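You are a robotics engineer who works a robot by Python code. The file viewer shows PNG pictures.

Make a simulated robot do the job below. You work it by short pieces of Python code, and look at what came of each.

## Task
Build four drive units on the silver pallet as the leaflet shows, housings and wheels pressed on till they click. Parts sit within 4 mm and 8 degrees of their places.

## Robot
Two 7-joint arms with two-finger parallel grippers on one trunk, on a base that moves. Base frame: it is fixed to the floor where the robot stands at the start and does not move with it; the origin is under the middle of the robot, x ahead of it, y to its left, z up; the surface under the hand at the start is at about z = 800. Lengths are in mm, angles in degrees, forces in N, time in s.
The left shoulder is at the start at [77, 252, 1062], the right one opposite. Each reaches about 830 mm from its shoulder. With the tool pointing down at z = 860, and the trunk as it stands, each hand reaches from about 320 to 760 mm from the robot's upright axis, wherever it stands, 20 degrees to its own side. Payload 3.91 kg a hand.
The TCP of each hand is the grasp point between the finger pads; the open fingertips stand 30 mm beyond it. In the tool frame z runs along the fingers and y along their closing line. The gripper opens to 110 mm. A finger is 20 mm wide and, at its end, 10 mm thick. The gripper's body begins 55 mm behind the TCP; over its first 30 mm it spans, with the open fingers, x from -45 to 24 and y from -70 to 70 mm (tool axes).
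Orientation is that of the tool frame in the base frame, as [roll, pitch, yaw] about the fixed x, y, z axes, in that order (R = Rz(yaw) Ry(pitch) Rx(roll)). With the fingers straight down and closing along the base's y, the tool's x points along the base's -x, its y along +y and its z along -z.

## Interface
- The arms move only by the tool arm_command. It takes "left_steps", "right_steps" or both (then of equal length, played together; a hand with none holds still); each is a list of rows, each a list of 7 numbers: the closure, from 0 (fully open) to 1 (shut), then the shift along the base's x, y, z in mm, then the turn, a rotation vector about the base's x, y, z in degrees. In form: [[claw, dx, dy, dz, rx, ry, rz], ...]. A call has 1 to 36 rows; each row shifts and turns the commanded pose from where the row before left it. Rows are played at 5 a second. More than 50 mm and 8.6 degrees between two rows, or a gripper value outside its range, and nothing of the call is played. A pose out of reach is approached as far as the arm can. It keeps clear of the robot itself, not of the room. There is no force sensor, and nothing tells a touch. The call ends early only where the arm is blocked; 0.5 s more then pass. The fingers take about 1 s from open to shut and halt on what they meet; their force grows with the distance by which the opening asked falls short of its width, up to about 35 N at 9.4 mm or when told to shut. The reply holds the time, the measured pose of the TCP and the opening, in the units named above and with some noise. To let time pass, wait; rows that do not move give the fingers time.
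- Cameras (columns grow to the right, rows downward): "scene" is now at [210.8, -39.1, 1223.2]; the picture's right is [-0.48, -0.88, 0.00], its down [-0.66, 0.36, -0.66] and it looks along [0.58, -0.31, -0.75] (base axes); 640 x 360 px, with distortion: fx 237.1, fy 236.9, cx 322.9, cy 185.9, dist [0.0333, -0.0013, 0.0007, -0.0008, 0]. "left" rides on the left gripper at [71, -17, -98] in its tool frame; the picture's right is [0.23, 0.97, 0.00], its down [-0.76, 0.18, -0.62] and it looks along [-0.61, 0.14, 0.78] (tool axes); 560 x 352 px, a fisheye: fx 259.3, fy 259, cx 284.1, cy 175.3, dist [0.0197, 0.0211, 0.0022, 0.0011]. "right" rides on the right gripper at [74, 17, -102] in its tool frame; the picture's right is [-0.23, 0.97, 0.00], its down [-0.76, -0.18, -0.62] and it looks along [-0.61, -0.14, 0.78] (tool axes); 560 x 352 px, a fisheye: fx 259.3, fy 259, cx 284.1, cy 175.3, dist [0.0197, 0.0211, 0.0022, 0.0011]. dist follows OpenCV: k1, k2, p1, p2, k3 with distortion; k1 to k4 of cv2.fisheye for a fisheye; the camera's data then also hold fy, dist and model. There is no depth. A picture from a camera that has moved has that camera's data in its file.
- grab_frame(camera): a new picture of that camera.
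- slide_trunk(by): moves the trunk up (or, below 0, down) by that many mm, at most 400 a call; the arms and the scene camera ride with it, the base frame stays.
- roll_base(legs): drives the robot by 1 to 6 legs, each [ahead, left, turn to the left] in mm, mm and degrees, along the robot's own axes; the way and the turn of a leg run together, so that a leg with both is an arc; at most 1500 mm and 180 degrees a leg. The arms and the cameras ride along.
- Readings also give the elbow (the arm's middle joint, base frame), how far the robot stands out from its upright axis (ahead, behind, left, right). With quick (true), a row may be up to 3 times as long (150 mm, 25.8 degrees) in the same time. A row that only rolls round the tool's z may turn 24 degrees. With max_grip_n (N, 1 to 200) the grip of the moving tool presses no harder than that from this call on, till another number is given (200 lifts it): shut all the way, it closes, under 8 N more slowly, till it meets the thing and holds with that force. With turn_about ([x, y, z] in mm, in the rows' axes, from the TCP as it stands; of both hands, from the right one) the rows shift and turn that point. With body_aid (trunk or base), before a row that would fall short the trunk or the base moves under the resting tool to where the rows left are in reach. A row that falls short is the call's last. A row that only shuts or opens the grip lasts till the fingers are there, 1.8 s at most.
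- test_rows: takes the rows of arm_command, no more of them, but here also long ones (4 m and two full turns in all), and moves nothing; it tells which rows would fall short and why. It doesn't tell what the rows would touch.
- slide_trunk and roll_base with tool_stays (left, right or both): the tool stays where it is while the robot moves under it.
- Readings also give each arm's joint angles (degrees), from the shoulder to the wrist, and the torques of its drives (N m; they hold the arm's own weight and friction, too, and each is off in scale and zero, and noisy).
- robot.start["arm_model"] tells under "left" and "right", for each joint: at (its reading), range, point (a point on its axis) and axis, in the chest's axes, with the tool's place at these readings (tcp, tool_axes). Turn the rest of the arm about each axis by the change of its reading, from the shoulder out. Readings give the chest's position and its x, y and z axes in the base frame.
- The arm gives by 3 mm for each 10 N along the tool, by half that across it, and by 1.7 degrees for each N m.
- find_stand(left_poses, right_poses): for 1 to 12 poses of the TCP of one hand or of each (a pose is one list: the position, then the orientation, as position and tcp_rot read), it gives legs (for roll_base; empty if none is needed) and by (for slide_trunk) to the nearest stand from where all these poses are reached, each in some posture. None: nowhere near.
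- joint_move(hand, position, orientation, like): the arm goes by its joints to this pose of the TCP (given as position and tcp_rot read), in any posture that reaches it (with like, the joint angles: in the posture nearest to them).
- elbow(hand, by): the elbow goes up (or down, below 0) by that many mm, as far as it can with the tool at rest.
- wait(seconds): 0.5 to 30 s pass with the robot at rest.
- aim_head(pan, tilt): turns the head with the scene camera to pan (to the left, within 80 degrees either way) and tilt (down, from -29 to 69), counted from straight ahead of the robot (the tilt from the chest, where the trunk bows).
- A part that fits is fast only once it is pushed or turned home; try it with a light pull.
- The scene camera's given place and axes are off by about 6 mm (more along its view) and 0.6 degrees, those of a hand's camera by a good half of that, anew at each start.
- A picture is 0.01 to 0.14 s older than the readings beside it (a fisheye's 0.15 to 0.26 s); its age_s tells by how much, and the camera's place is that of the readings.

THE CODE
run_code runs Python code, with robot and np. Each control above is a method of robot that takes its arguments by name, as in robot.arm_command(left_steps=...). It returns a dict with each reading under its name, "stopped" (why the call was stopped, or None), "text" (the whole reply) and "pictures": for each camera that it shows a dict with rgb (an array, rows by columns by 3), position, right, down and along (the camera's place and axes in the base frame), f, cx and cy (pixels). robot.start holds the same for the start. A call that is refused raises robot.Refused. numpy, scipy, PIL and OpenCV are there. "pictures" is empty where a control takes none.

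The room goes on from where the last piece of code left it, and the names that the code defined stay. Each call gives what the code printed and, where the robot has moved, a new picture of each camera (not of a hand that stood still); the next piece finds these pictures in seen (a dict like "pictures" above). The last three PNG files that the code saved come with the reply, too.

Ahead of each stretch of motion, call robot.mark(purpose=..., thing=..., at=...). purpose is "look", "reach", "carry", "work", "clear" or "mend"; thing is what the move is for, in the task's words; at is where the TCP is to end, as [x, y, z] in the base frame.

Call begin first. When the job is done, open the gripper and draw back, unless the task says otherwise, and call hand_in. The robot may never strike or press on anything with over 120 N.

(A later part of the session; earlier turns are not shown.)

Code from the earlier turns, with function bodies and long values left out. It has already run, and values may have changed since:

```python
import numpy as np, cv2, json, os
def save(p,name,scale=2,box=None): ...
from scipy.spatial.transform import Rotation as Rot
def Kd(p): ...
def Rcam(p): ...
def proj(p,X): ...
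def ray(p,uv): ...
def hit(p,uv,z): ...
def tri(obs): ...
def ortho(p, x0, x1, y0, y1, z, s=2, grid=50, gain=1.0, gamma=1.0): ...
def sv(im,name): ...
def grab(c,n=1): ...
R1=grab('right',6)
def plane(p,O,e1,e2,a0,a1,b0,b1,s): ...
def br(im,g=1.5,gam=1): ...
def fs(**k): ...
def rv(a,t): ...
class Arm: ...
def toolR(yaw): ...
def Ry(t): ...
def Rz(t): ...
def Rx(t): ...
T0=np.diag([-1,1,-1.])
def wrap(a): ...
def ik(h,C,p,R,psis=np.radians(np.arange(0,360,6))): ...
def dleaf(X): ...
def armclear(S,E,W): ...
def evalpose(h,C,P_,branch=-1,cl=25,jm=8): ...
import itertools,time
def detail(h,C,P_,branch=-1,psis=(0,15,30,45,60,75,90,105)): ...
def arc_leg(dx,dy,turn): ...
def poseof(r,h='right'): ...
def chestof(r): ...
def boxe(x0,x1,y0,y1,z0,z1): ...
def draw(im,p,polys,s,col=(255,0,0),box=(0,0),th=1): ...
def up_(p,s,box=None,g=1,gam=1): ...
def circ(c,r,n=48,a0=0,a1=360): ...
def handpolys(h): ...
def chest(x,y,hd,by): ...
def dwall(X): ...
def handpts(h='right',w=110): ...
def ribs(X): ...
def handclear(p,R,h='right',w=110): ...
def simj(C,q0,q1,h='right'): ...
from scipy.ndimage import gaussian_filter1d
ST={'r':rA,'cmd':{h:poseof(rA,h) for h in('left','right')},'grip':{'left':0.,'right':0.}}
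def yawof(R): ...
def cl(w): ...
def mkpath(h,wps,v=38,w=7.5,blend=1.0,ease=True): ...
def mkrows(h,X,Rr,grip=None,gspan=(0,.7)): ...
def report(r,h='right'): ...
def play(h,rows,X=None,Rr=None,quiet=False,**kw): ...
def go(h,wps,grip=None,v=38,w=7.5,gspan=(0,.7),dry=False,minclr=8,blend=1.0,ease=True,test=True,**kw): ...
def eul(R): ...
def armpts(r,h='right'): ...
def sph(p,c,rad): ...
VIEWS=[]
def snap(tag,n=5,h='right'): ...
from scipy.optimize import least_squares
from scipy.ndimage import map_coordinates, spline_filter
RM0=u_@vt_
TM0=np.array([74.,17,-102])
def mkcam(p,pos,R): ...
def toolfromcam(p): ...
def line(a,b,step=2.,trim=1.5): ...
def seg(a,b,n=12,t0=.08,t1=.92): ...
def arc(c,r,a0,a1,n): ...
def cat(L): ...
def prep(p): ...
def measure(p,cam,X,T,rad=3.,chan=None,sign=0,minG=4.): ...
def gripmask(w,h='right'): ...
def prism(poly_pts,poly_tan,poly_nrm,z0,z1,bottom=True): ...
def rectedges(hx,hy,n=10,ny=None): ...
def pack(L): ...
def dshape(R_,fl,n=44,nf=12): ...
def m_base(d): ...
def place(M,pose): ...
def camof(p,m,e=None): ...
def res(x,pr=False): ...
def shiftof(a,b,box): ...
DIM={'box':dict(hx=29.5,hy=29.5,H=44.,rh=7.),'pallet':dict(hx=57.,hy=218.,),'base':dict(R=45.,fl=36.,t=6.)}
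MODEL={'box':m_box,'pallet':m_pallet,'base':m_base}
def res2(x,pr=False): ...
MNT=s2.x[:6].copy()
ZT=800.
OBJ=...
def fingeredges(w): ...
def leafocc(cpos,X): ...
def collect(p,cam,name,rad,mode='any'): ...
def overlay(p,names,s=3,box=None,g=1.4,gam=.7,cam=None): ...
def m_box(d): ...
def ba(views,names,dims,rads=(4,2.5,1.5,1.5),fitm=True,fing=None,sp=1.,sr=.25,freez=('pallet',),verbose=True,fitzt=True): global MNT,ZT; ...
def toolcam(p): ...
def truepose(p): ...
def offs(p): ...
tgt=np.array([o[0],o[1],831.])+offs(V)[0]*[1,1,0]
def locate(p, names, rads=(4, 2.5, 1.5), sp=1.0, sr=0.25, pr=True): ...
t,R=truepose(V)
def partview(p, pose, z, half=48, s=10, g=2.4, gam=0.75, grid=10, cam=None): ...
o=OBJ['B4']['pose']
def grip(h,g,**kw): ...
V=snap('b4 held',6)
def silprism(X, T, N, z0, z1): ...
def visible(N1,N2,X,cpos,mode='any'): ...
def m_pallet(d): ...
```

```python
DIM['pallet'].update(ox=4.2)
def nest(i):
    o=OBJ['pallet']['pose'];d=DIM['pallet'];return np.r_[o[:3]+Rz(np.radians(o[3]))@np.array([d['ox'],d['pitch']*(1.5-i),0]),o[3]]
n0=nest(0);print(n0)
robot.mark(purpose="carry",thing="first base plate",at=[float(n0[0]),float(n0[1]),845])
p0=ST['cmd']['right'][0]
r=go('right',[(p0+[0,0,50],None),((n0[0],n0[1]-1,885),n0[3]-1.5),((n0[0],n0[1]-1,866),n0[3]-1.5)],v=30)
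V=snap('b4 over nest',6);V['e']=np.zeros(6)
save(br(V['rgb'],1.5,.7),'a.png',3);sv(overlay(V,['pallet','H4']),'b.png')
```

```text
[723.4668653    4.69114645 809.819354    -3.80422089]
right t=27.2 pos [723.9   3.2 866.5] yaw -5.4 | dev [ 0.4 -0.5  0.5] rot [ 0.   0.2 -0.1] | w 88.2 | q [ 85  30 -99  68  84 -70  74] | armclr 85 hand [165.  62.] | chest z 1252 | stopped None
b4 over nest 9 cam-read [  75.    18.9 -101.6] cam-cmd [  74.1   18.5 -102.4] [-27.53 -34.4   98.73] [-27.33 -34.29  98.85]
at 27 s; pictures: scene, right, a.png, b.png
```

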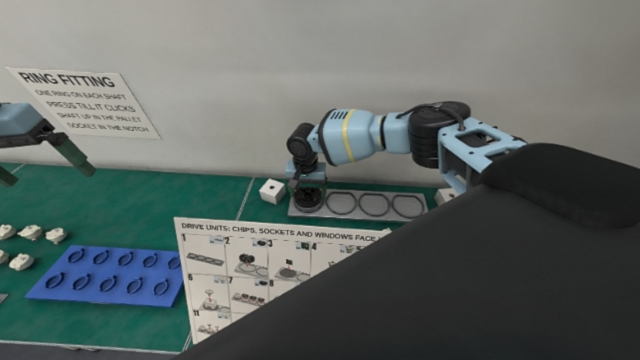

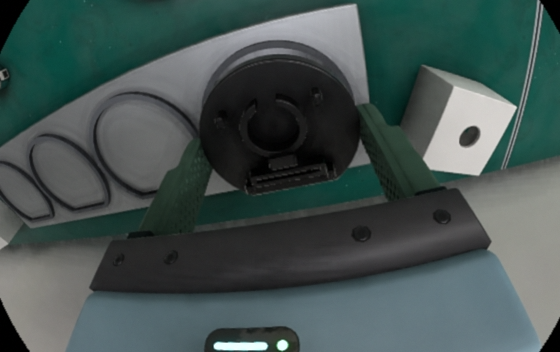

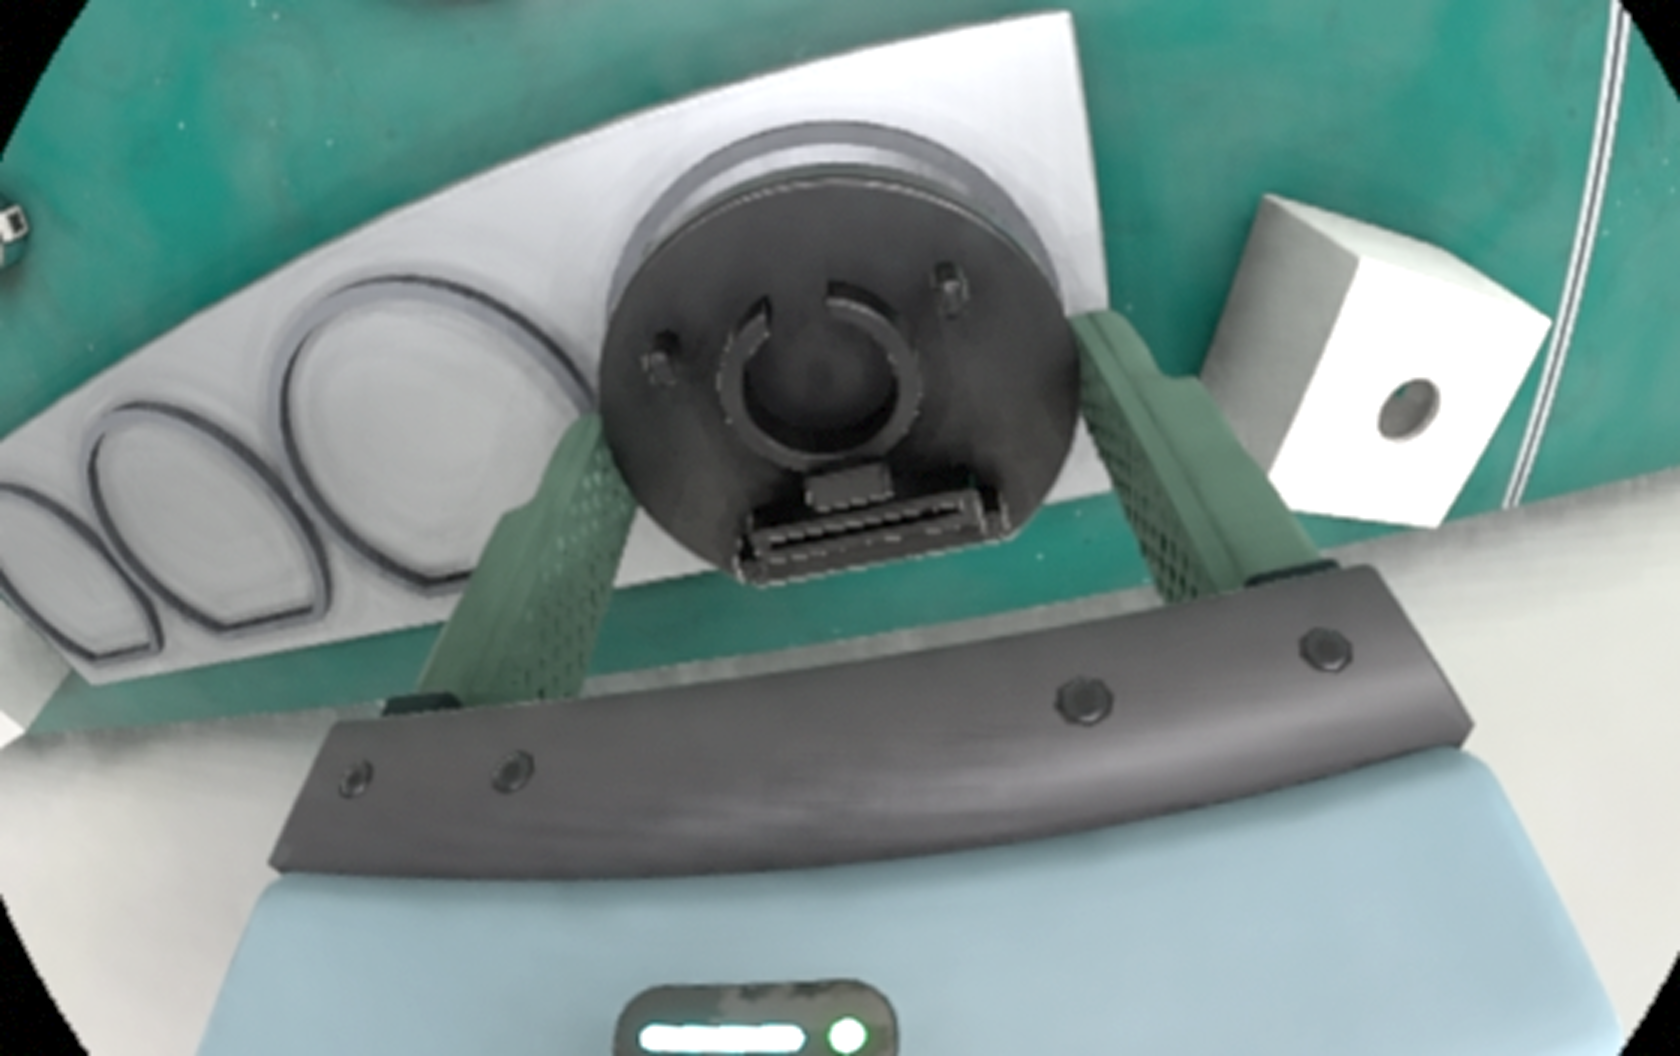

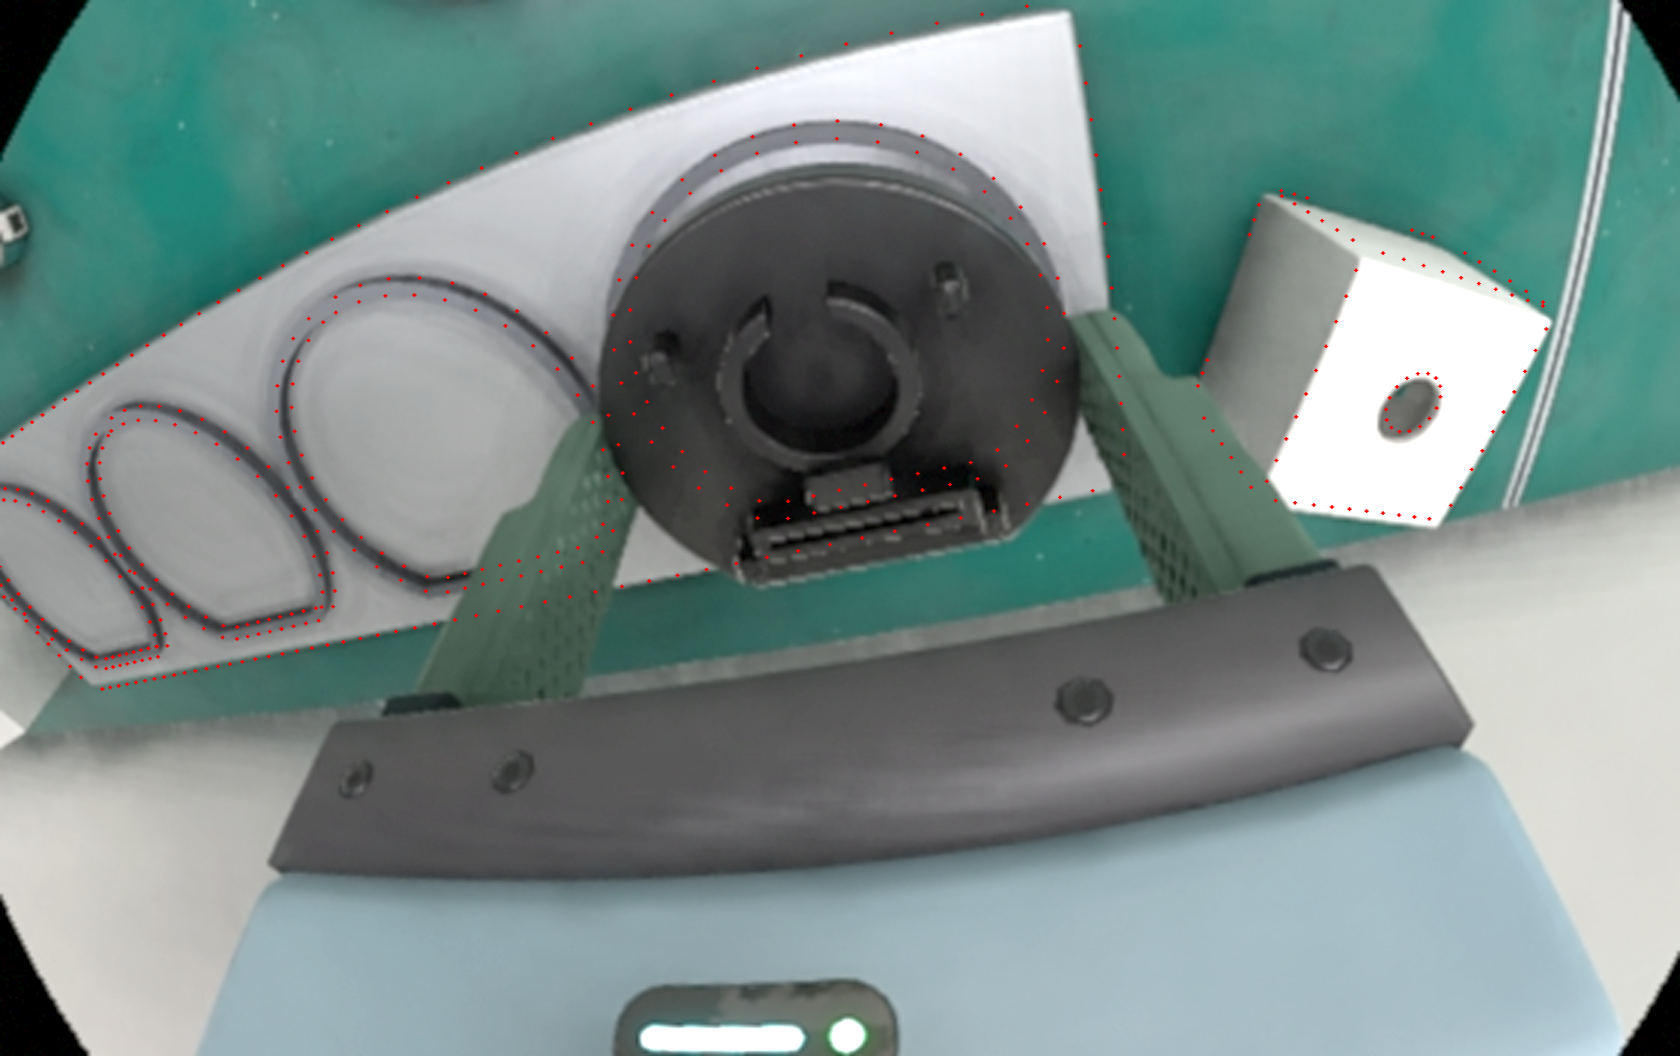

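```python
Zv=np.array([0,0,1.])
def E_(XT,N1,N2=None,B=None):
    X,T=XT;n=len(X);f=lambda a:np.broadcast_to(np.array(a,float),(n,3)).copy()
    return (X,T,f(N1),f(N1 if N2 is None else N2),f(0 if B is None else B))
def pack(L): return [np.concatenate([(l[i] if i<len(l) else np.zeros_like(l[0])) for l in L]) for i in range(5)]
def xf(M,t,R): return [M[0]@R.T+t]+[a@R.T for a in M[1:]]
def place(M,pose): return xf(M,pose[:3],Rz(np.radians(pose[3])))
def radn(XT): T=XT[1];return np.stack([T[:,1],-T[:,0],0*T[:,0]],1)
def m_base(d,inner=True):
    X,T,N=dshape(d['R'],d['fl']);t=d['t']
    L=[E_((X+Zv*t,T),-N),E_((X+Zv*d['zb'],T),N)]
    if inner:
        h=t+d['hf'];c=(d['mx'],0,h)
        a=arc(c,d['ri'],-75,75,16);L.append(E_(a,-radn(a),None,radn(a)))
        a=arc(c,d['ri'],80,150,7);L.append(E_(a,-radn(a),None,radn(a)));a=arc(c,d['ri'],210,280,7);L.append(E_(a,-radn(a),None,radn(a)))
        for sg in(1,-1):
            L.append(E_(seg((d['s0'],sg*10,h),(d['s0'],sg*21,h),6),(-1,0,0),None,(1,0,0)))
            L.append(E_(seg((d['s0'],sg*11,t),(d['s0'],sg*21,t),5),(-1,0,0),None,(-1,0,0)))
        L.append(E_(seg((d['s2'],-18,h),(d['s2'],18,h),14),(-1,0,0),None,(1,0,0)))
        L.append(E_(seg((d['s1'],-18,h),(d['s1'],18,h),14),(-1,0,0),None,(-1,0,0)))
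    return pack(L)
def m_pallet(d):
    X,T,N=rectedges(d['hx'],d['hy'],14,60);L=[E_((X,T),Zv,None,-N)]
    for i in range(4):
        c=np.array([d['ox'],d['pitch']*(1.5-i),0])
        for R_,sg in((d['Ro'],1),(d['Ri'],-1)):
            X,T,N=dshape(R_,R_-d['cut'],30,8);N=N*sg;L+=[E_((X+c,T),N,None,N),E_((X+c+Zv*d['hr'],T),-N,None,N)]
    return pack(L)
MODEL.update(base=m_base,pallet=m_pallet,basefar=lambda d:m_base(d,False))
DIM['base'].update(R=44.8,fl=35.8,t=10.,zb=0.,hf=8.,mx=-11.5,ri=13.,s0=15.,s1=18.,s2=20.3)
def measure(p,cam,X,T,rad=3.,B=None,minG=3.):
    uv=proj(cam,X);t=proj(cam,X+T*.2)-uv;t/=np.linalg.norm(t,axis=1,keepdims=True)+1e-12;n=np.stack([t[:,1],-t[:,0]],1)
    s=np.arange(-rad-1.5,rad+1.51,.25);sp=prep(p)
    G=uv[:,None,None,:]+s[None,:,None,None]*n[:,None,None,:]+np.array([-1,0,1.])[None,None,:,None]*t[:,None,None,:]
    V_=np.stack([map_coordinates(c,[G[...,1],G[...,0]],order=3,prefilter=False,mode='nearest').mean(2) for c in sp],-1)
    D_=gaussian_filter1d(V_,1.6,axis=1,order=1,mode='nearest')*4
    M=np.linalg.norm(D_,axis=2)/np.sqrt(3)
    if B is not None:
        has=np.abs(B).sum(1)>0;sg=np.sign(((proj(cam,X+B*.2)-uv)*n).sum(1));M=np.where(has[:,None],D_.mean(2)*sg[:,None],M)
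    W_=M*np.exp(-.5*(s/(rad*.9))**2)[None]
    pk=(M[:,1:-1]>=M[:,:-2])&(M[:,1:-1]>M[:,2:])&(np.abs(s[1:-1])<=rad)[None]
    W2=np.where(pk,W_[:,1:-1],-1);i=W2.argmax(1)+1;k=np.arange(len(X))
    a,b,c=M[k,i-1],M[k,i],M[k,i+1];d=s[i]+.25*.5*(a-c)/np.minimum(a-2*b+c,-1e-9)
    H_,Wd=p['rgb'].shape[:2]
    ok=(W2.max(1)>0)&(b>minG)&(uv[:,0]>3)&(uv[:,0]<Wd-4)&(uv[:,1]>3)&(uv[:,1]<H_-4)
    if p['model']=='fisheye': ok&=np.hypot(uv[:,0]-284,uv[:,1]-175)<285
    return uv+n*d[:,None],n,ok,b
def hullmask(cam,pts,dil=2):
    m=np.zeros((352,560),np.uint8);uv=np.clip(proj(cam,pts),-2000,2000);cv2.fillConvexPoly(m,cv2.convexHull(uv.round().astype(np.int32)),1)
    return cv2.dilate(m,np.ones((2*dil+1,)*2,np.uint8))>0
def gripmask(w,h='right'):
    cam=toolcam(R1);m=np.zeros((352,560),np.uint8)
    cv2.fillPoly(m,[np.array([[108,232],[200,231],[300,217],[400,196],[470,179],[490,200],[493,245],[560,352],[50,352],[87,288]])],1);m=m>0
    for sg in(1,-1):
        for (th,z0,z1) in((10,0,30),(15,-60,3)): m|=hullmask(cam,np.array([[x,sg*y,z] for x in(-10,10) for y in(w/2,w/2+th) for z in np.linspace(z0,z1,5)]))
    return m
def cyl(c,r,z0,z1): return np.r_[circ((c[0],c[1],z0),r,24),circ((c[0],c[1],z1),r,24)]
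def boxp(x0,x1,y0,y1,z0,z1): return np.concatenate([a+np.linspace(0,1,5)[:,None]*(b-a) for a,b in boxe(x0,x1,y0,y1,z0,z1)])
HULL={'base':lambda d:[np.r_[dshape(45,36)[0],dshape(45,36)[0]+Zv*10],boxp(-27,27,-27,27,10,18)],'box':lambda d:[boxp(-30,30,-30,30,0,d['H'])]}
def objmask(cam,kind,t,R):
    m=np.zeros((352,560),bool)
    for h in HULL[kind](DIM[kind]):
        X=h@R.T+t
        if ((X-cam['position'])@cam['along']).min()>0: m|=hullmask(cam,X)
    return m
def edgeobs(p,cam,M,rad,mask):
    X,T,N1,N2,B=M;vis=visible(N1,N2,X,cam['position'])&((X-cam['position'])@cam['along']>0);k=np.nonzero(vis)[0]
    uv,n,ok,g=measure(p,cam,X[k],T[k],rad,B[k])
    ij=np.clip(uv.round().astype(int),0,[559,351]);ok&=~mask[ij[:,1],ij[:,0]]
    return k[ok],uv[ok],n[ok]
def collect(p,cam,name,rad):
    o=OBJ[name];M=place(MODEL[o['kind']](DIM[o['kind']]),o['pose'])
    if 'gm' not in p: p['gm']=gripmask(p['grip'])
    mask=p['gm']|p.get('hm',False)
    for on in p.get('occ',{}).get(name,()):
        oo=OBJ[on];mask=mask|objmask(cam,oo['kind'],oo['pose'][:3],Rz(np.radians(oo['pose'][3])))
    k,uv,n=edgeobs(p,cam,M,rad,mask);ok=~leafocc(cam['position'],M[0][k])
    if o['kind']=='base' and np.linalg.norm(cam['position']-o['pose'][:3])>300: ok&=k<112
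    return k[ok],uv[ok],n[ok]
def dots(im,cam,M,s,box,col=(255,0,0)):
    b0=np.array(box[:2]) if box else 0;vis=visible(M[2],M[3],M[0],cam['position'])
    for uv in (proj(cam,M[0][vis])-b0+.5)*s-.5:
        if np.all(np.abs(uv)<1e4): cv2.circle(im,tuple((uv*16).round().astype(int).tolist()),22,col,-1,cv2.LINE_AA,4)
def overlay(p,names,s=3,box=None,g=1.4,gam=.7,held=None):
    im=up_(p,s,box,g,gam);cam=camof(p,MNT,p['e'])
    for nm in names: o=OBJ[nm];dots(im,cam,place(MODEL[o['kind']](DIM[o['kind']]),o['pose']),s,box)
    if held: dots(im,toolcam(p),xf(MODEL[held[0]](DIM[held[0]]),held[1],held[2]),s,box,(255,255,0))
    return im
rob=lambda r,c:np.sign(r)*c*np.sqrt(np.log1p((r/c)**2))
def fitheld(p,kind,t,R,sp=(2,1,1),sr=(1,1,3),rads=(4,2.5,1.5),pr=True,sel=None):
    # pose of the held part in the tool frame
    cam=toolcam(p);M0=MODEL[kind](DIM[kind]);x=np.zeros(6);p.setdefault('gm',gripmask(p['grip']))
    if sel is not None: kk=sel(M0[0]);M0=[a[kk] for a in M0]
    P_=lambda x:(t+x[:3],Rot.from_rotvec(x[3:],degrees=True).as_matrix()@R)
    for rad in rads:
        k,uv,n=edgeobs(p,cam,xf(M0,*P_(x)),rad,p['gm'] if kind!='nomask' else np.zeros((352,560),bool))
        rr=lambda x:((proj(cam,M0[0][k]@P_(x)[1].T+P_(x)[0])-uv)*n).sum(1)
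        s=least_squares(lambda x:np.r_[rob(rr(x),.5)/.6,x[:3]/sp,x[3:]/sr],x,method='lm');x=s.x
    t2,R2_=P_(x);p['hm']=objmask(cam,kind,t2,R2_);p['held']=(kind,t2,R2_)
    if pr: print('held',kind,t2.round(2),'d',x.round(2),'sd',np.sqrt(np.diag(np.linalg.inv(s.jac.T@s.jac))).round(2),'n',len(k),'res %.2f'%(np.median(np.abs(rr(x)))*1.48))
    return t2,R2_
def ba(views,names,dims,rads=(3,2,1.5),fitm=True,fing=(),sp=1.,sr=.25,onT=None,verbose=True,its=3):
    global MNT,ZT
    nv=len(views);o1=7+6*nv;o2=o1+4*len(names);onT=[n for n in names if OBJ[n].get('table',n!='pallet')] if onT is None else onT
    x=np.r_[MNT,ZT,np.concatenate([p['e'] for p in views]),np.concatenate([OBJ[n]['pose'] for n in names]),[DIM[a][b] for a,b in dims]];xs=x.copy();n_=len(x)
    def setx(x):
        global MNT,ZT
        MNT=x[:6].copy();ZT=x[6]
        for i,p in enumerate(views):p['e']=x[7+6*i:13+6*i].copy()
        for i,n in enumerate(names):OBJ[n]['pose']=x[o1+4*i:o1+4*i+4].copy()
        for (a,b),v in zip(dims,x[o2:]):DIM[a][b]=float(v)
    for rad in rads:
        obs=[]
        for vi,p in enumerate(views):
            cam=camof(p,MNT,p['e'])
            for ni,nm in enumerate(names):
                if nm in p.get('skip',()) or ('only' in p and nm not in p['only']): continue
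                k,uv,n=collect(p,cam,nm,rad)
                if len(k)>=6: obs.append((vi,ni,k,uv,n))
        fo=[]
        for p in fing:
            X,T=fingeredges(p['grip']);uv,n,ok,g=measure(p,toolcam(p),X,T,rad+.5);fo.append((p,X[ok],uv[ok],n[ok]))
        for it in range(its):
            H=np.zeros((n_,n_));g=np.zeros(n_);st=[]
            def add(J,idx,r,w):
                H[np.ix_(idx,idx)]+=(J*w[:,None]).T@J;g[idx]+=J.T@(w*r)
            Mk={};dM={}
            for kd in set(OBJ[n]['kind'] for n in names):
                Mk[kd]=MODEL[kd](DIM[kd])[0];dM[kd]=[(o2+j,(MODEL[kd]({**DIM[kd],b:DIM[kd][b]+.01})[0]-Mk[kd])/.01) for j,(a,b) in enumerate(dims) if a==kd]
            cams=[]
            for p in views:
                cams.append([camof(p,MNT,p['e'])]+[camof(p,MNT+d[:6],p['e']+d[6:]) for d in np.eye(12)*.01])
            for vi,ni,k,uv,n in obs:
                o=OBJ[names[ni]];kd=o['kind'];R=Rz(np.radians(o['pose'][3]));X=Mk[kd][k]@R.T+o['pose'][:3]
                f=lambda c,X:((proj(c,X)-uv)*n).sum(1);r0=f(cams[vi][0],X)
                Jc=np.stack([(f(c,X)-r0)/.01 for c in cams[vi][1:]],1);JX=np.stack([(f(cams[vi][0],X+d)-r0)/.01 for d in np.eye(3)*.01],1)
                Jy=(JX*np.cross(Zv,X-o['pose'][:3])).sum(1)*np.pi/180
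                J=np.c_[Jc,JX,Jy];idx=list(range(6))+list(range(7+6*vi,13+6*vi))+list(range(o1+4*ni,o1+4*ni+4))
                for j,D_ in dM[kd]: J=np.c_[J,(JX*(D_[k]@R.T)).sum(1)];idx.append(j)
                add(J,idx,r0,1/.5**2/(1+(r0/.4)**2));st.append(np.median(np.abs(r0))*1.48)
            fr=[]
            for p,X,uv,n in fo:
                f=lambda m:((proj(mkcam(p,TM0+m[:3],Rot.from_rotvec(m[3:],degrees=True).as_matrix()@RM0),X)-uv)*n).sum(1);r0=f(MNT)
                add(np.stack([(f(MNT+d)-r0)/.01 for d in np.eye(6)*.01],1),list(range(6)),r0,1/1.**2/(1+(r0/.6)**2));fr.append(r0)
            mu=xs.copy();w=np.full(n_,1e-2);w[o2:]=.25
            if fitm: mu[:6]=0;w[:3]=1/9;w[3:6]=1/.16
            else: w[:7]=1e6
            mu[7:o1]=0;w[7:o1]=np.concatenate([np.r_[[1/(p.get('sp',sp))**2]*3,[1/sr**2]*3] for p in views])
            H+=np.diag(w);g+=w*(x-mu)
            for nm in onT: add(np.array([[1.,-1]]),[o1+4*names.index(nm)+2,6],np.array([x[o1+4*names.index(nm)+2]-x[6]]),np.array([2500.]))
            x=x-np.linalg.solve(H,g);setx(x)
    sd=np.sqrt(np.diag(np.linalg.inv(H)))
    if verbose:
        print('MNT',MNT.round(2),sd[:6].round(2),'ZT',round(ZT,2),sd[6].round(2))
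        for i,p in enumerate(views):print(p['tag'],p['e'].round(2),' '.join('%s:%d/%.2f'%(names[ni],len(k),r_) for (vi,ni,k,_,_),r_ in zip(obs,st) if vi==i))
        for n in names:print(n,OBJ[n]['pose'].round(1))
        print({a+'.'+b:(round(float(DIM[a][b]),2),round(float(e),2)) for (a,b),e in zip(dims,sd[o2:])})
        for a in fr:print('finger',np.median(np.abs(a)).round(2))
def fingeredges(w):
    L=[]
    for sg in(1,-1):
        y=sg*w/2;L+=[seg((-10,y,-25),(-10,y,24),14),seg((-10,y,30),(10,y,30),8,.15,.85)]
    return cat(L)
ZT=796.
for n in('B1','B2','B3','B4'):OBJ[n]['pose'][2]=796
OBJ['B4']['pose'][3]=89.2
V=VIEWS[9]
tH,RH=fitheld(V,'base',np.array([0.3,0,33.]),T0@Rz(np.radians(1.5)))
V['skip']=('B4',);V['occ']={}
VV=[VIEWS[i] for i in(0,5,1,2,3,6,7,9)]
t0=time.time()
ba(VV,list(OBJ),[('box',k) for k in('hx','hy','H','rh')]+[('pallet',k) for k in DIM['pallet']]+[('base',k) for k in('R','fl','t','hf','mx','ri','s0','s1','s2')],fing=[VIEWS[1]],rads=(3,2,1.5,1.5))
print(time.time()-t0)
tH,RH=fitheld(V,'base',tH,RH);print(yawof(T0@RH@T0))
sv(overlay(V,['pallet','H4'],held=V['held'])[:720],'a.png');sv(overlay(VIEWS[7],['B4'],8,(185,40,380,205),2.4,.75),'b.png')
```

```text
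held base [ 1.06 -0.23 32.51] d [ 0.76 -0.23 -0.49 -0.33  1.67  0.01] sd [0.15 0.1  0.21 0.26 0.28 0.33] n 106 res 0.39
MNT [-2.46  0.75  2.94 -0.32 -0.49 -0.31] [0.26 0.29 0.42 0.09 0.1  0.11] ZT 796.66 0.71
start [0.66 0.02 0.05 0.07 0.23 0.11] pallet:123/0.33 H4:62/0.22 H1:84/0.17 H3:18/0.29 B3:44/0.30 B1:56/0.75 B2:54/0.29
up [0.21 0.42 0.55 0.02 0.19 0.08] pallet:252/0.19 H4:83/0.20 H1:84/0.26 H2:80/0.20 H3:85/0.31 B3:22/0.25 B1:55/0.45 B2:55/0.26
A [-0.38  0.03  1.28  0.05 -0.06 -0.09] pallet:417/0.13 H2:85/0.22 H3:75/0.24 B4:56/0.29 B3:56/0.42
jm [-0.59  0.2  -0.41  0.14  0.49  0.21] pallet:322/0.22 H4:84/0.20 B4:52/0.30 B3:56/0.70
b4 way [ 0.53 -0.75  0.61  0.16 -0.08 -0.4 ] pallet:136/0.20 H4:50/0.23 B4:56/0.18 B3:15/0.35
b4 hover w [ 0.07 -0.63 -0.73 -0.02 -0.11 -0.26] pallet:31/0.40 H4:86/0.17 B4:126/0.33
b4 pre [ 1.03 -0.21 -1.97  0.23 -0.03 -0.09] pallet:16/0.28 H4:77/0.21 B4:121/0.32
b4 over nest [-1.53  0.94  0.48 -0.18 -0.25  0.39] pallet:282/0.33 H4:72/0.29 H2:9/0.29
pallet [ 708.7 -154.8  811.1   -3.8]
H4 [756.3 125.9 796.7 -24.3]
H1 [ 590.2 -437.9  796.7  -28.4]
H2 [ 720.2 -449.6  796.7    6.4]
H3 [ 687.9 -565.   796.7  -38.3]
B4 [596.1 155.  796.7  88.7]
B3 [ 580.1  -24.9  796.7 -109.7]
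B1 [ 401.3 -274.9  796.7  -36.4]
B2 [ 359.8 -423.2  796.7 -142.4]
{'box.hx': (29.93, 0.07), 'box.hy': (29.89, 0.07), 'box.H': (42.92, 0.14), 'box.rh': (7.93, 0.08), 'pallet.hx': (57.66, 0.1), 'pallet.hy': (220.8, 0.31), 'pallet.ox': (3.31, 0.08), 'pallet.pitch': (106.38, 0.15), 'pallet.Ro': (50.23, 0.09), 'pallet.Ri': (45.81, 0.09), 'pallet.cut': (8.73, 0.12), 'pallet.hr': (3.65, 0.18), 'base.R': (43.86, 0.1), 'base.fl': (35.11, 0.13), 'base.t': (11.8, 0.33), 'base.hf': (8.2, 0.19), 'base.mx': (-10.81, 0.18), 'base.ri': (12.66, 0.11), 'base.s0': (14.91, 0.14), 'base.s1': (18.11, 0.18), 'base.s2': (20.25, 0.18)}
finger 0.11
6.988986015319824
held base [ 1.8  -0.13 32.81] d [ 0.74  0.1   0.3   0.13 -0.99  0.15] sd [0.13 0.11 0.18 0.31 0.27 0.33] n 108 res 0.29
1.3435988532780274
at 27 s; pictures: a.png, b.png
```

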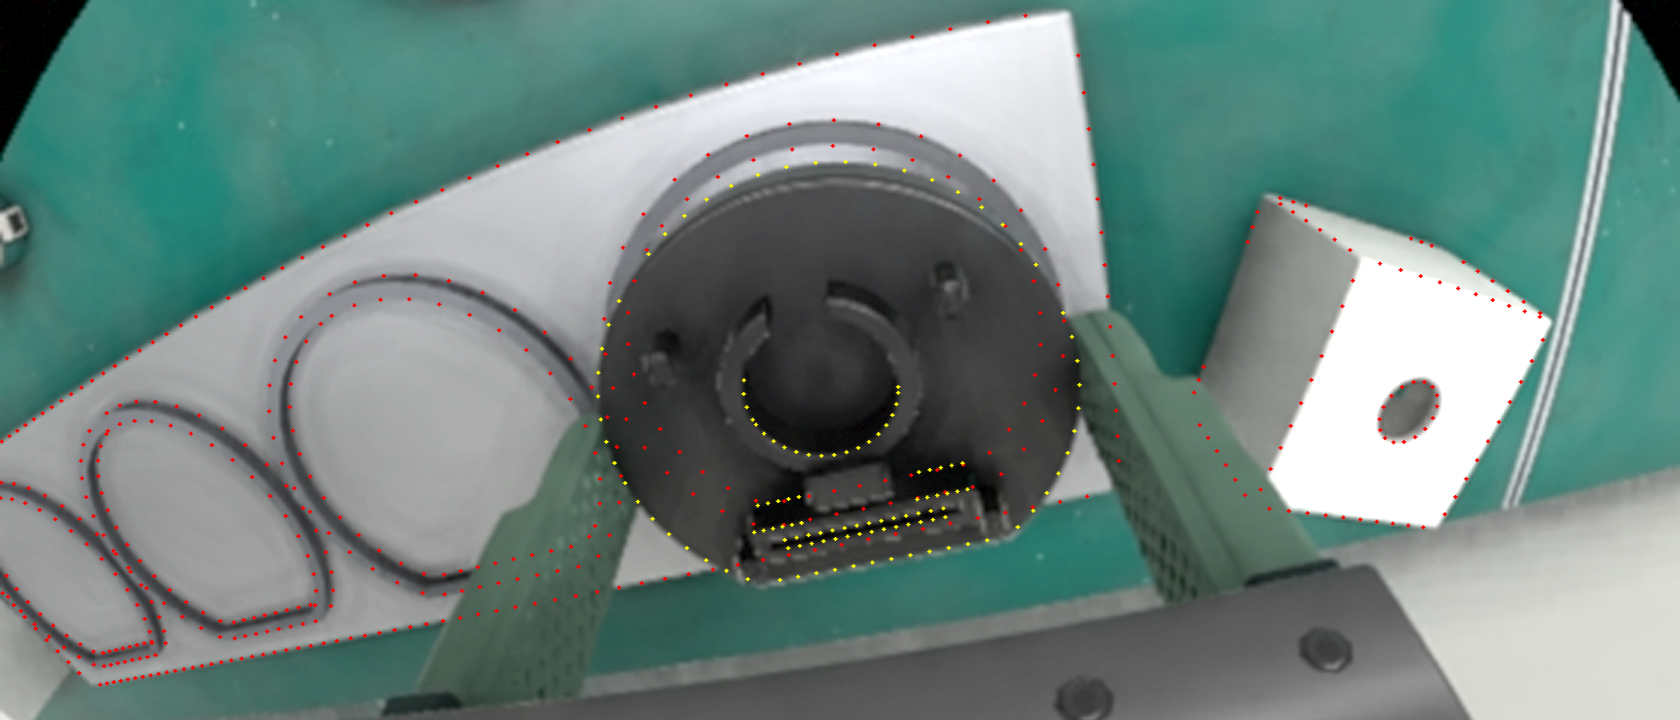

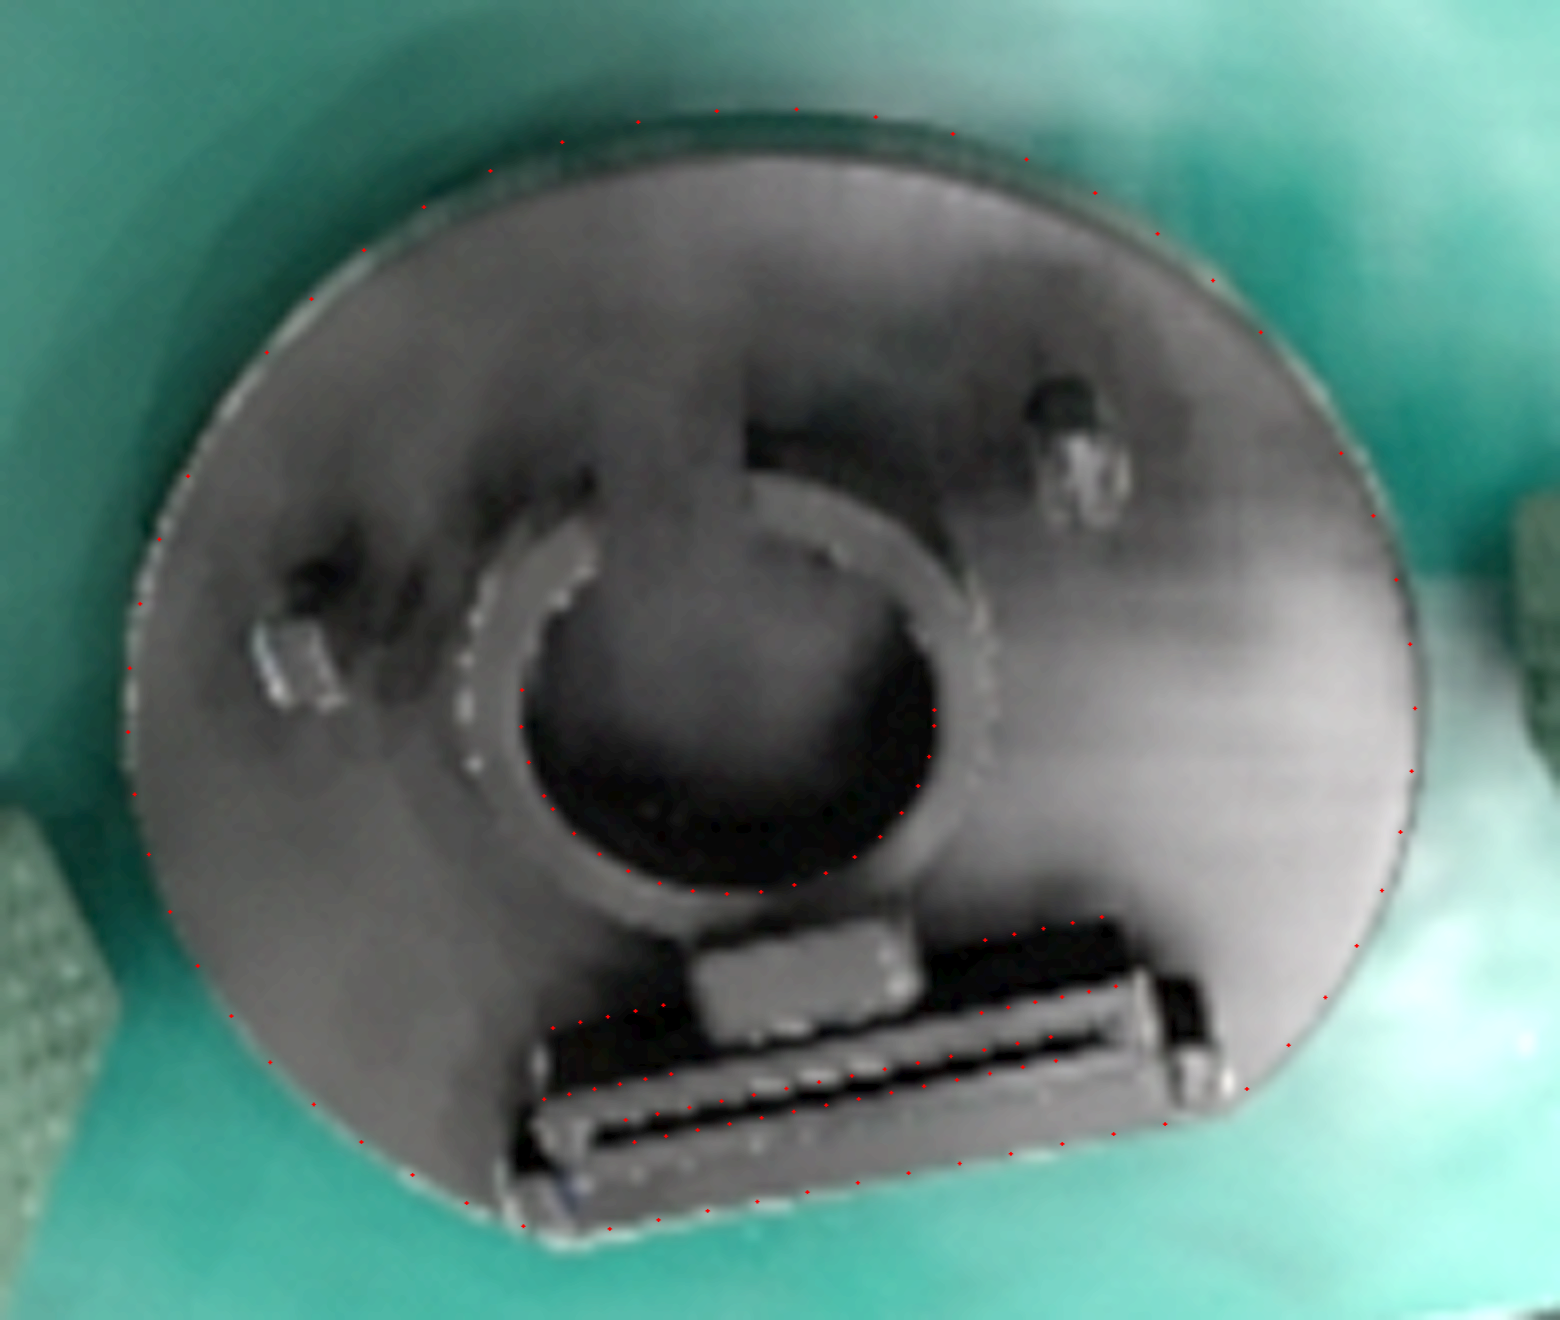

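```python
def aim(V,pose,dz=0.,level=False):
    # commanded TCP pose that brings the held part to pose (x,y,z,yaw), raised by dz
    _,th,Rh=V['held'];op,oR=offs(V);Rt=Rz(np.radians(pose[3]))@Rh.T
    if not level: Rt=toolR(yawof(Rt));Rc=toolR(yawof(oR@Rt));Rt=oR.T@Rc
    else: Rc=oR@Rt
    return np.array(pose[:3])+[0,0,dz]-Rt@th+op,Rc
def heldworld(V):
    t,R=truepose(V);_,th,Rh=V['held'];Rw=R@Rh;return t+R@th,Rw
def relerr(V,pose):
    t,Rw=heldworld(V);Rp=Rz(np.radians(pose[3]));d=(t-pose[:3])@Rp;rv_=Rot.from_matrix(Rp.T@Rw).as_rotvec(degrees=True)
    print('part - place: d',d.round(2),'rot',rv_.round(2));return d,rv_
n0=nest(0);relerr(V,n0);pt,Rt=aim(V,n0,7);print(pt,yawof(Rt))
r=go('right',[(pt,Rt)],v=12)
V=snap('b4 low',6);V['e']=VIEWS[9]['e'].copy();V['skip']=('B4',)
tH,RH=fitheld(V,'base',tH,RH);locate(V,['pallet','H4']);relerr(V,n0)
sv(overlay(V,['pallet','H4'],held=V['held'])[:720],'a.png')
```

```text
part - place: d [-2.61  2.03 22.71] rot [0.18 0.54 0.21]
[725.93427646   1.4907522  850.29433832] -5.516050816984226
right t=28.3 pos [725.8   2.6 851.6] yaw -5.3 | dev [-0.1  1.1  1.3] rot [-0.   0.   0.2] | w 88.2 | q [ 84  30 -99  65  84 -68  73] | armclr 78 hand [173.  60.] | chest z 1252 | stopped None
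b4 low 10 cam-read [  74.6   18.2 -101.6] cam-cmd [  74.9   19.  -102.9] [-27.18 -34.52  98.73] [-27.22 -34.45  98.53]
held base [ 1.770e+00 -2.000e-02  3.276e+01] d [-0.02  0.11 -0.04 -0.08 -0.55 -0.06] sd [0.12 0.1  0.17 0.31 0.26 0.32] n 109 res 0.31
b4 low e [-0.69  1.31 -2.23  0.06 -0.31  0.04] n 347 res 0.37 true [724.4   5.  848.9] cmd-true [ 1.5 -3.5  1.4] [ 0.06  0.19 -0.28]
part - place: d [0.19 0.83 4.95] rot [ 0.24 -0.08 -0.06]
at 28 s; pictures: scene, right, a.png
```

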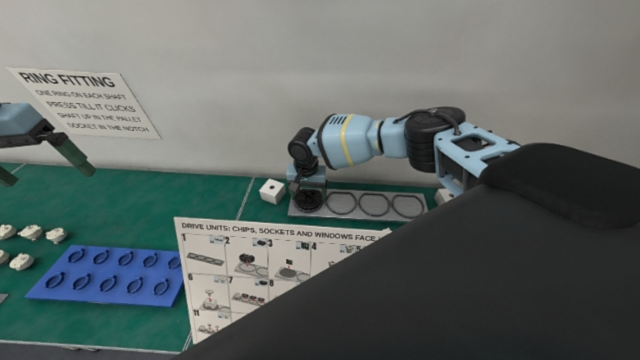

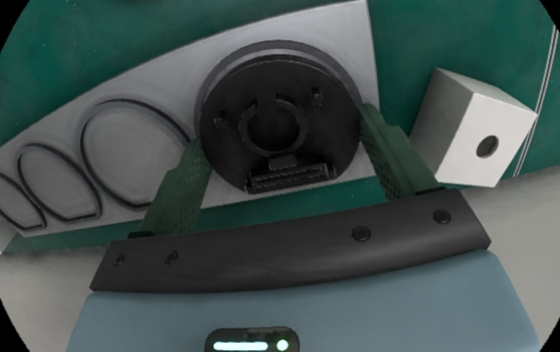

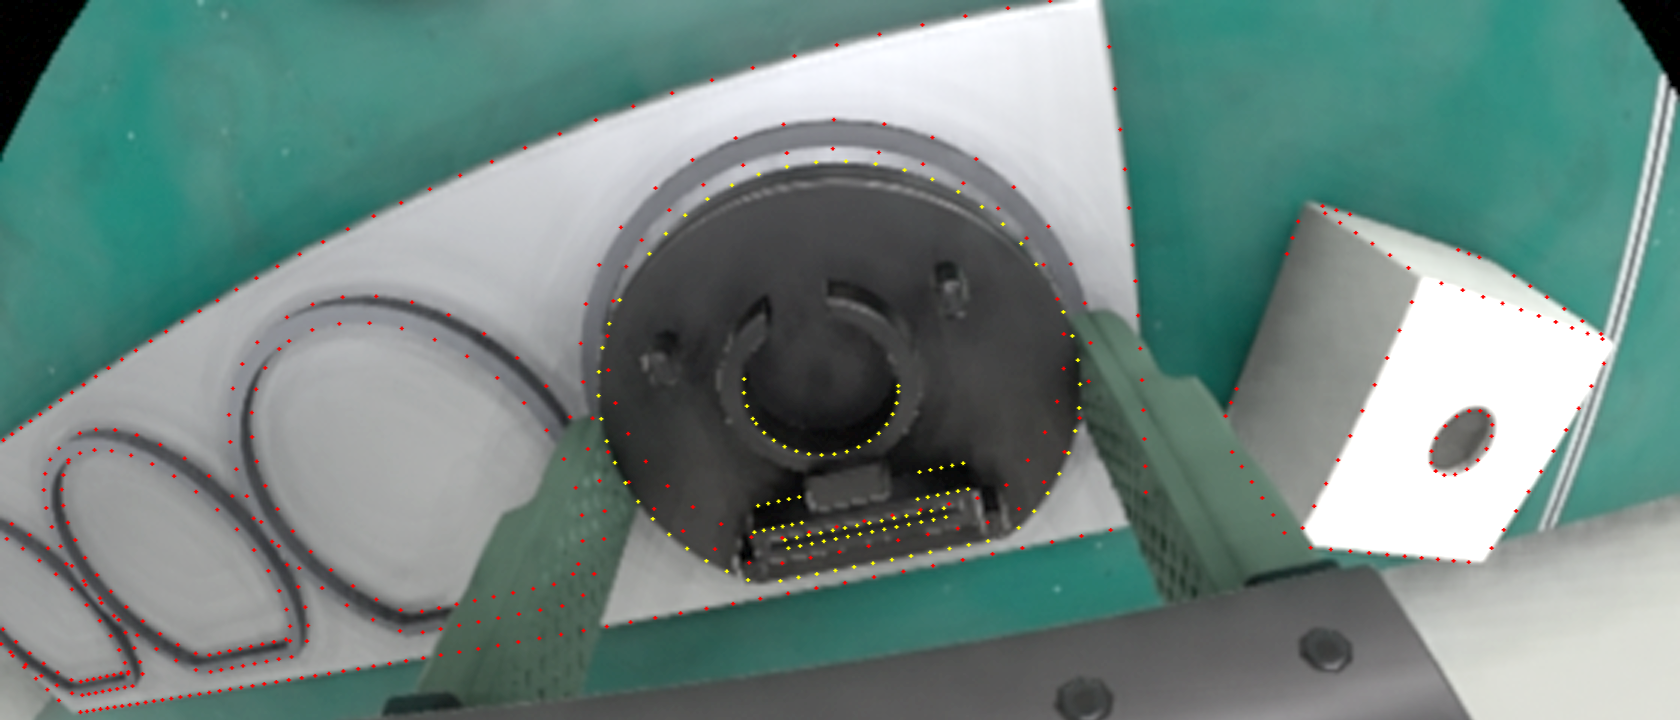

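```python
def rows_rel(h,steps,g=None,hold=0):
    g=ST['grip'][h] if g is None else g
    return [[float(g)]+[float(a) for a in (list(s)+[0,0,0])[:6]] for s in steps]+[[float(g),0,0,0,0,0,0]]*hold
d,_=relerr(V,n0);dw=Rz(np.radians(n0[3]))@d
r=play('right',rows_rel('right',[(-dw[0],-dw[1],-1),(0,0,-2),(0,0,-1.3)],hold=1))
robot.mark(purpose="clear",thing="first base plate",at=[724,4,900])
r=grip('right',cl(99))
V=snap('b4 set',6);V['e']=VIEWS[10]['e'].copy()
OBJ['U1']=dict(kind='base',pose=nest(0).copy(),table=False);OBJ['B4old']=OBJ.pop('B4')
V['occ']={'pallet':['U1']};locate(V,['pallet','H4'])
def fitobj(views,name,rads=(3,2,1.5),sz=.3,sxy=5,syaw=10,pr=True,tilt=False):
    o=OBJ[name];M0=MODEL[o['kind']](DIM[o['kind']])[0];x0=o['pose'].copy();tl=np.zeros(2)
    for rad in rads:
        ob=[(camof(p,MNT,p['e']),)+collect(p,camof(p,MNT,p['e']),name,rad) for p in views]
        def rr(x):
            R=Rz(np.radians(x[3]))
            if tilt:R=R@Rot.from_rotvec([x[4],x[5],0],degrees=True).as_matrix()
            return np.concatenate([((proj(c,M0[k]@R.T+x[:3])-uv)*n).sum(1) for c,k,uv,n in ob])
        s=least_squares(lambda x:np.r_[rob(rr(x),.5)/.6,(x[:4]-x0)/[sxy,sxy,sz,syaw],x[4:]/3],np.r_[o['pose'],tl] if tilt else o['pose'],method='lm');o['pose']=s.x[:4].copy()
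        if tilt:tl=s.x[4:]
    if pr:print(name,o['pose'].round(2),'moved',(o['pose']-x0).round(2),'tilt',tl.round(2),'n',len(rr(s.x)),'res %.2f'%(np.median(np.abs(rr(s.x)))*1.48))
fitobj([V],'U1',sz=3,tilt=True)
sv(overlay(V,['pallet','U1'],6,(150,20,420,220),1.8,.7),'a.png')
```

```text
part - place: d [0.19 0.83 4.95] rot [ 0.24 -0.08 -0.06]
right t=29.2 pos [725.9   2.6 851.6] yaw -5.3 | dev [0.2 1.9 5.6] rot [-0.  -0.1  0.2] | w 88.2 | q [ 84  29 -99  65  84 -68  73] | armclr 79 hand [173.  60.] | chest z 1253 | stopped None
right t=30.0 pos [726.8   4.  849.5] yaw -5.7 | dev [1.1 3.3 3.5] rot [-0.3  0.  -0.2] | w 98.7 | q [ 84  29 -99  64  84 -69  73] | armclr 78 hand [175.  59.] | chest z 1253 | stopped None
b4 set 11 cam-read [  75.    18.3 -102.2] cam-cmd [  74.2   22.5 -105.6] [-27.43 -34.56  98.68] [-27.17 -34.87  98.75]
b4 set e [-1.14  1.54 -1.2  -0.02 -0.38  0.01] n 346 res 0.37 true [724.9   7.  848.6] cmd-true [ 0.8 -6.3 -2.6] [0.36 0.42 0.09]
U1 [721.02   4.31 812.4   -4.73] moved [-1.48  0.05  1.26 -0.96] tilt [-0.34 -0.56] n 114 res 0.29
at 30 s; pictures: scene, right, a.png
```

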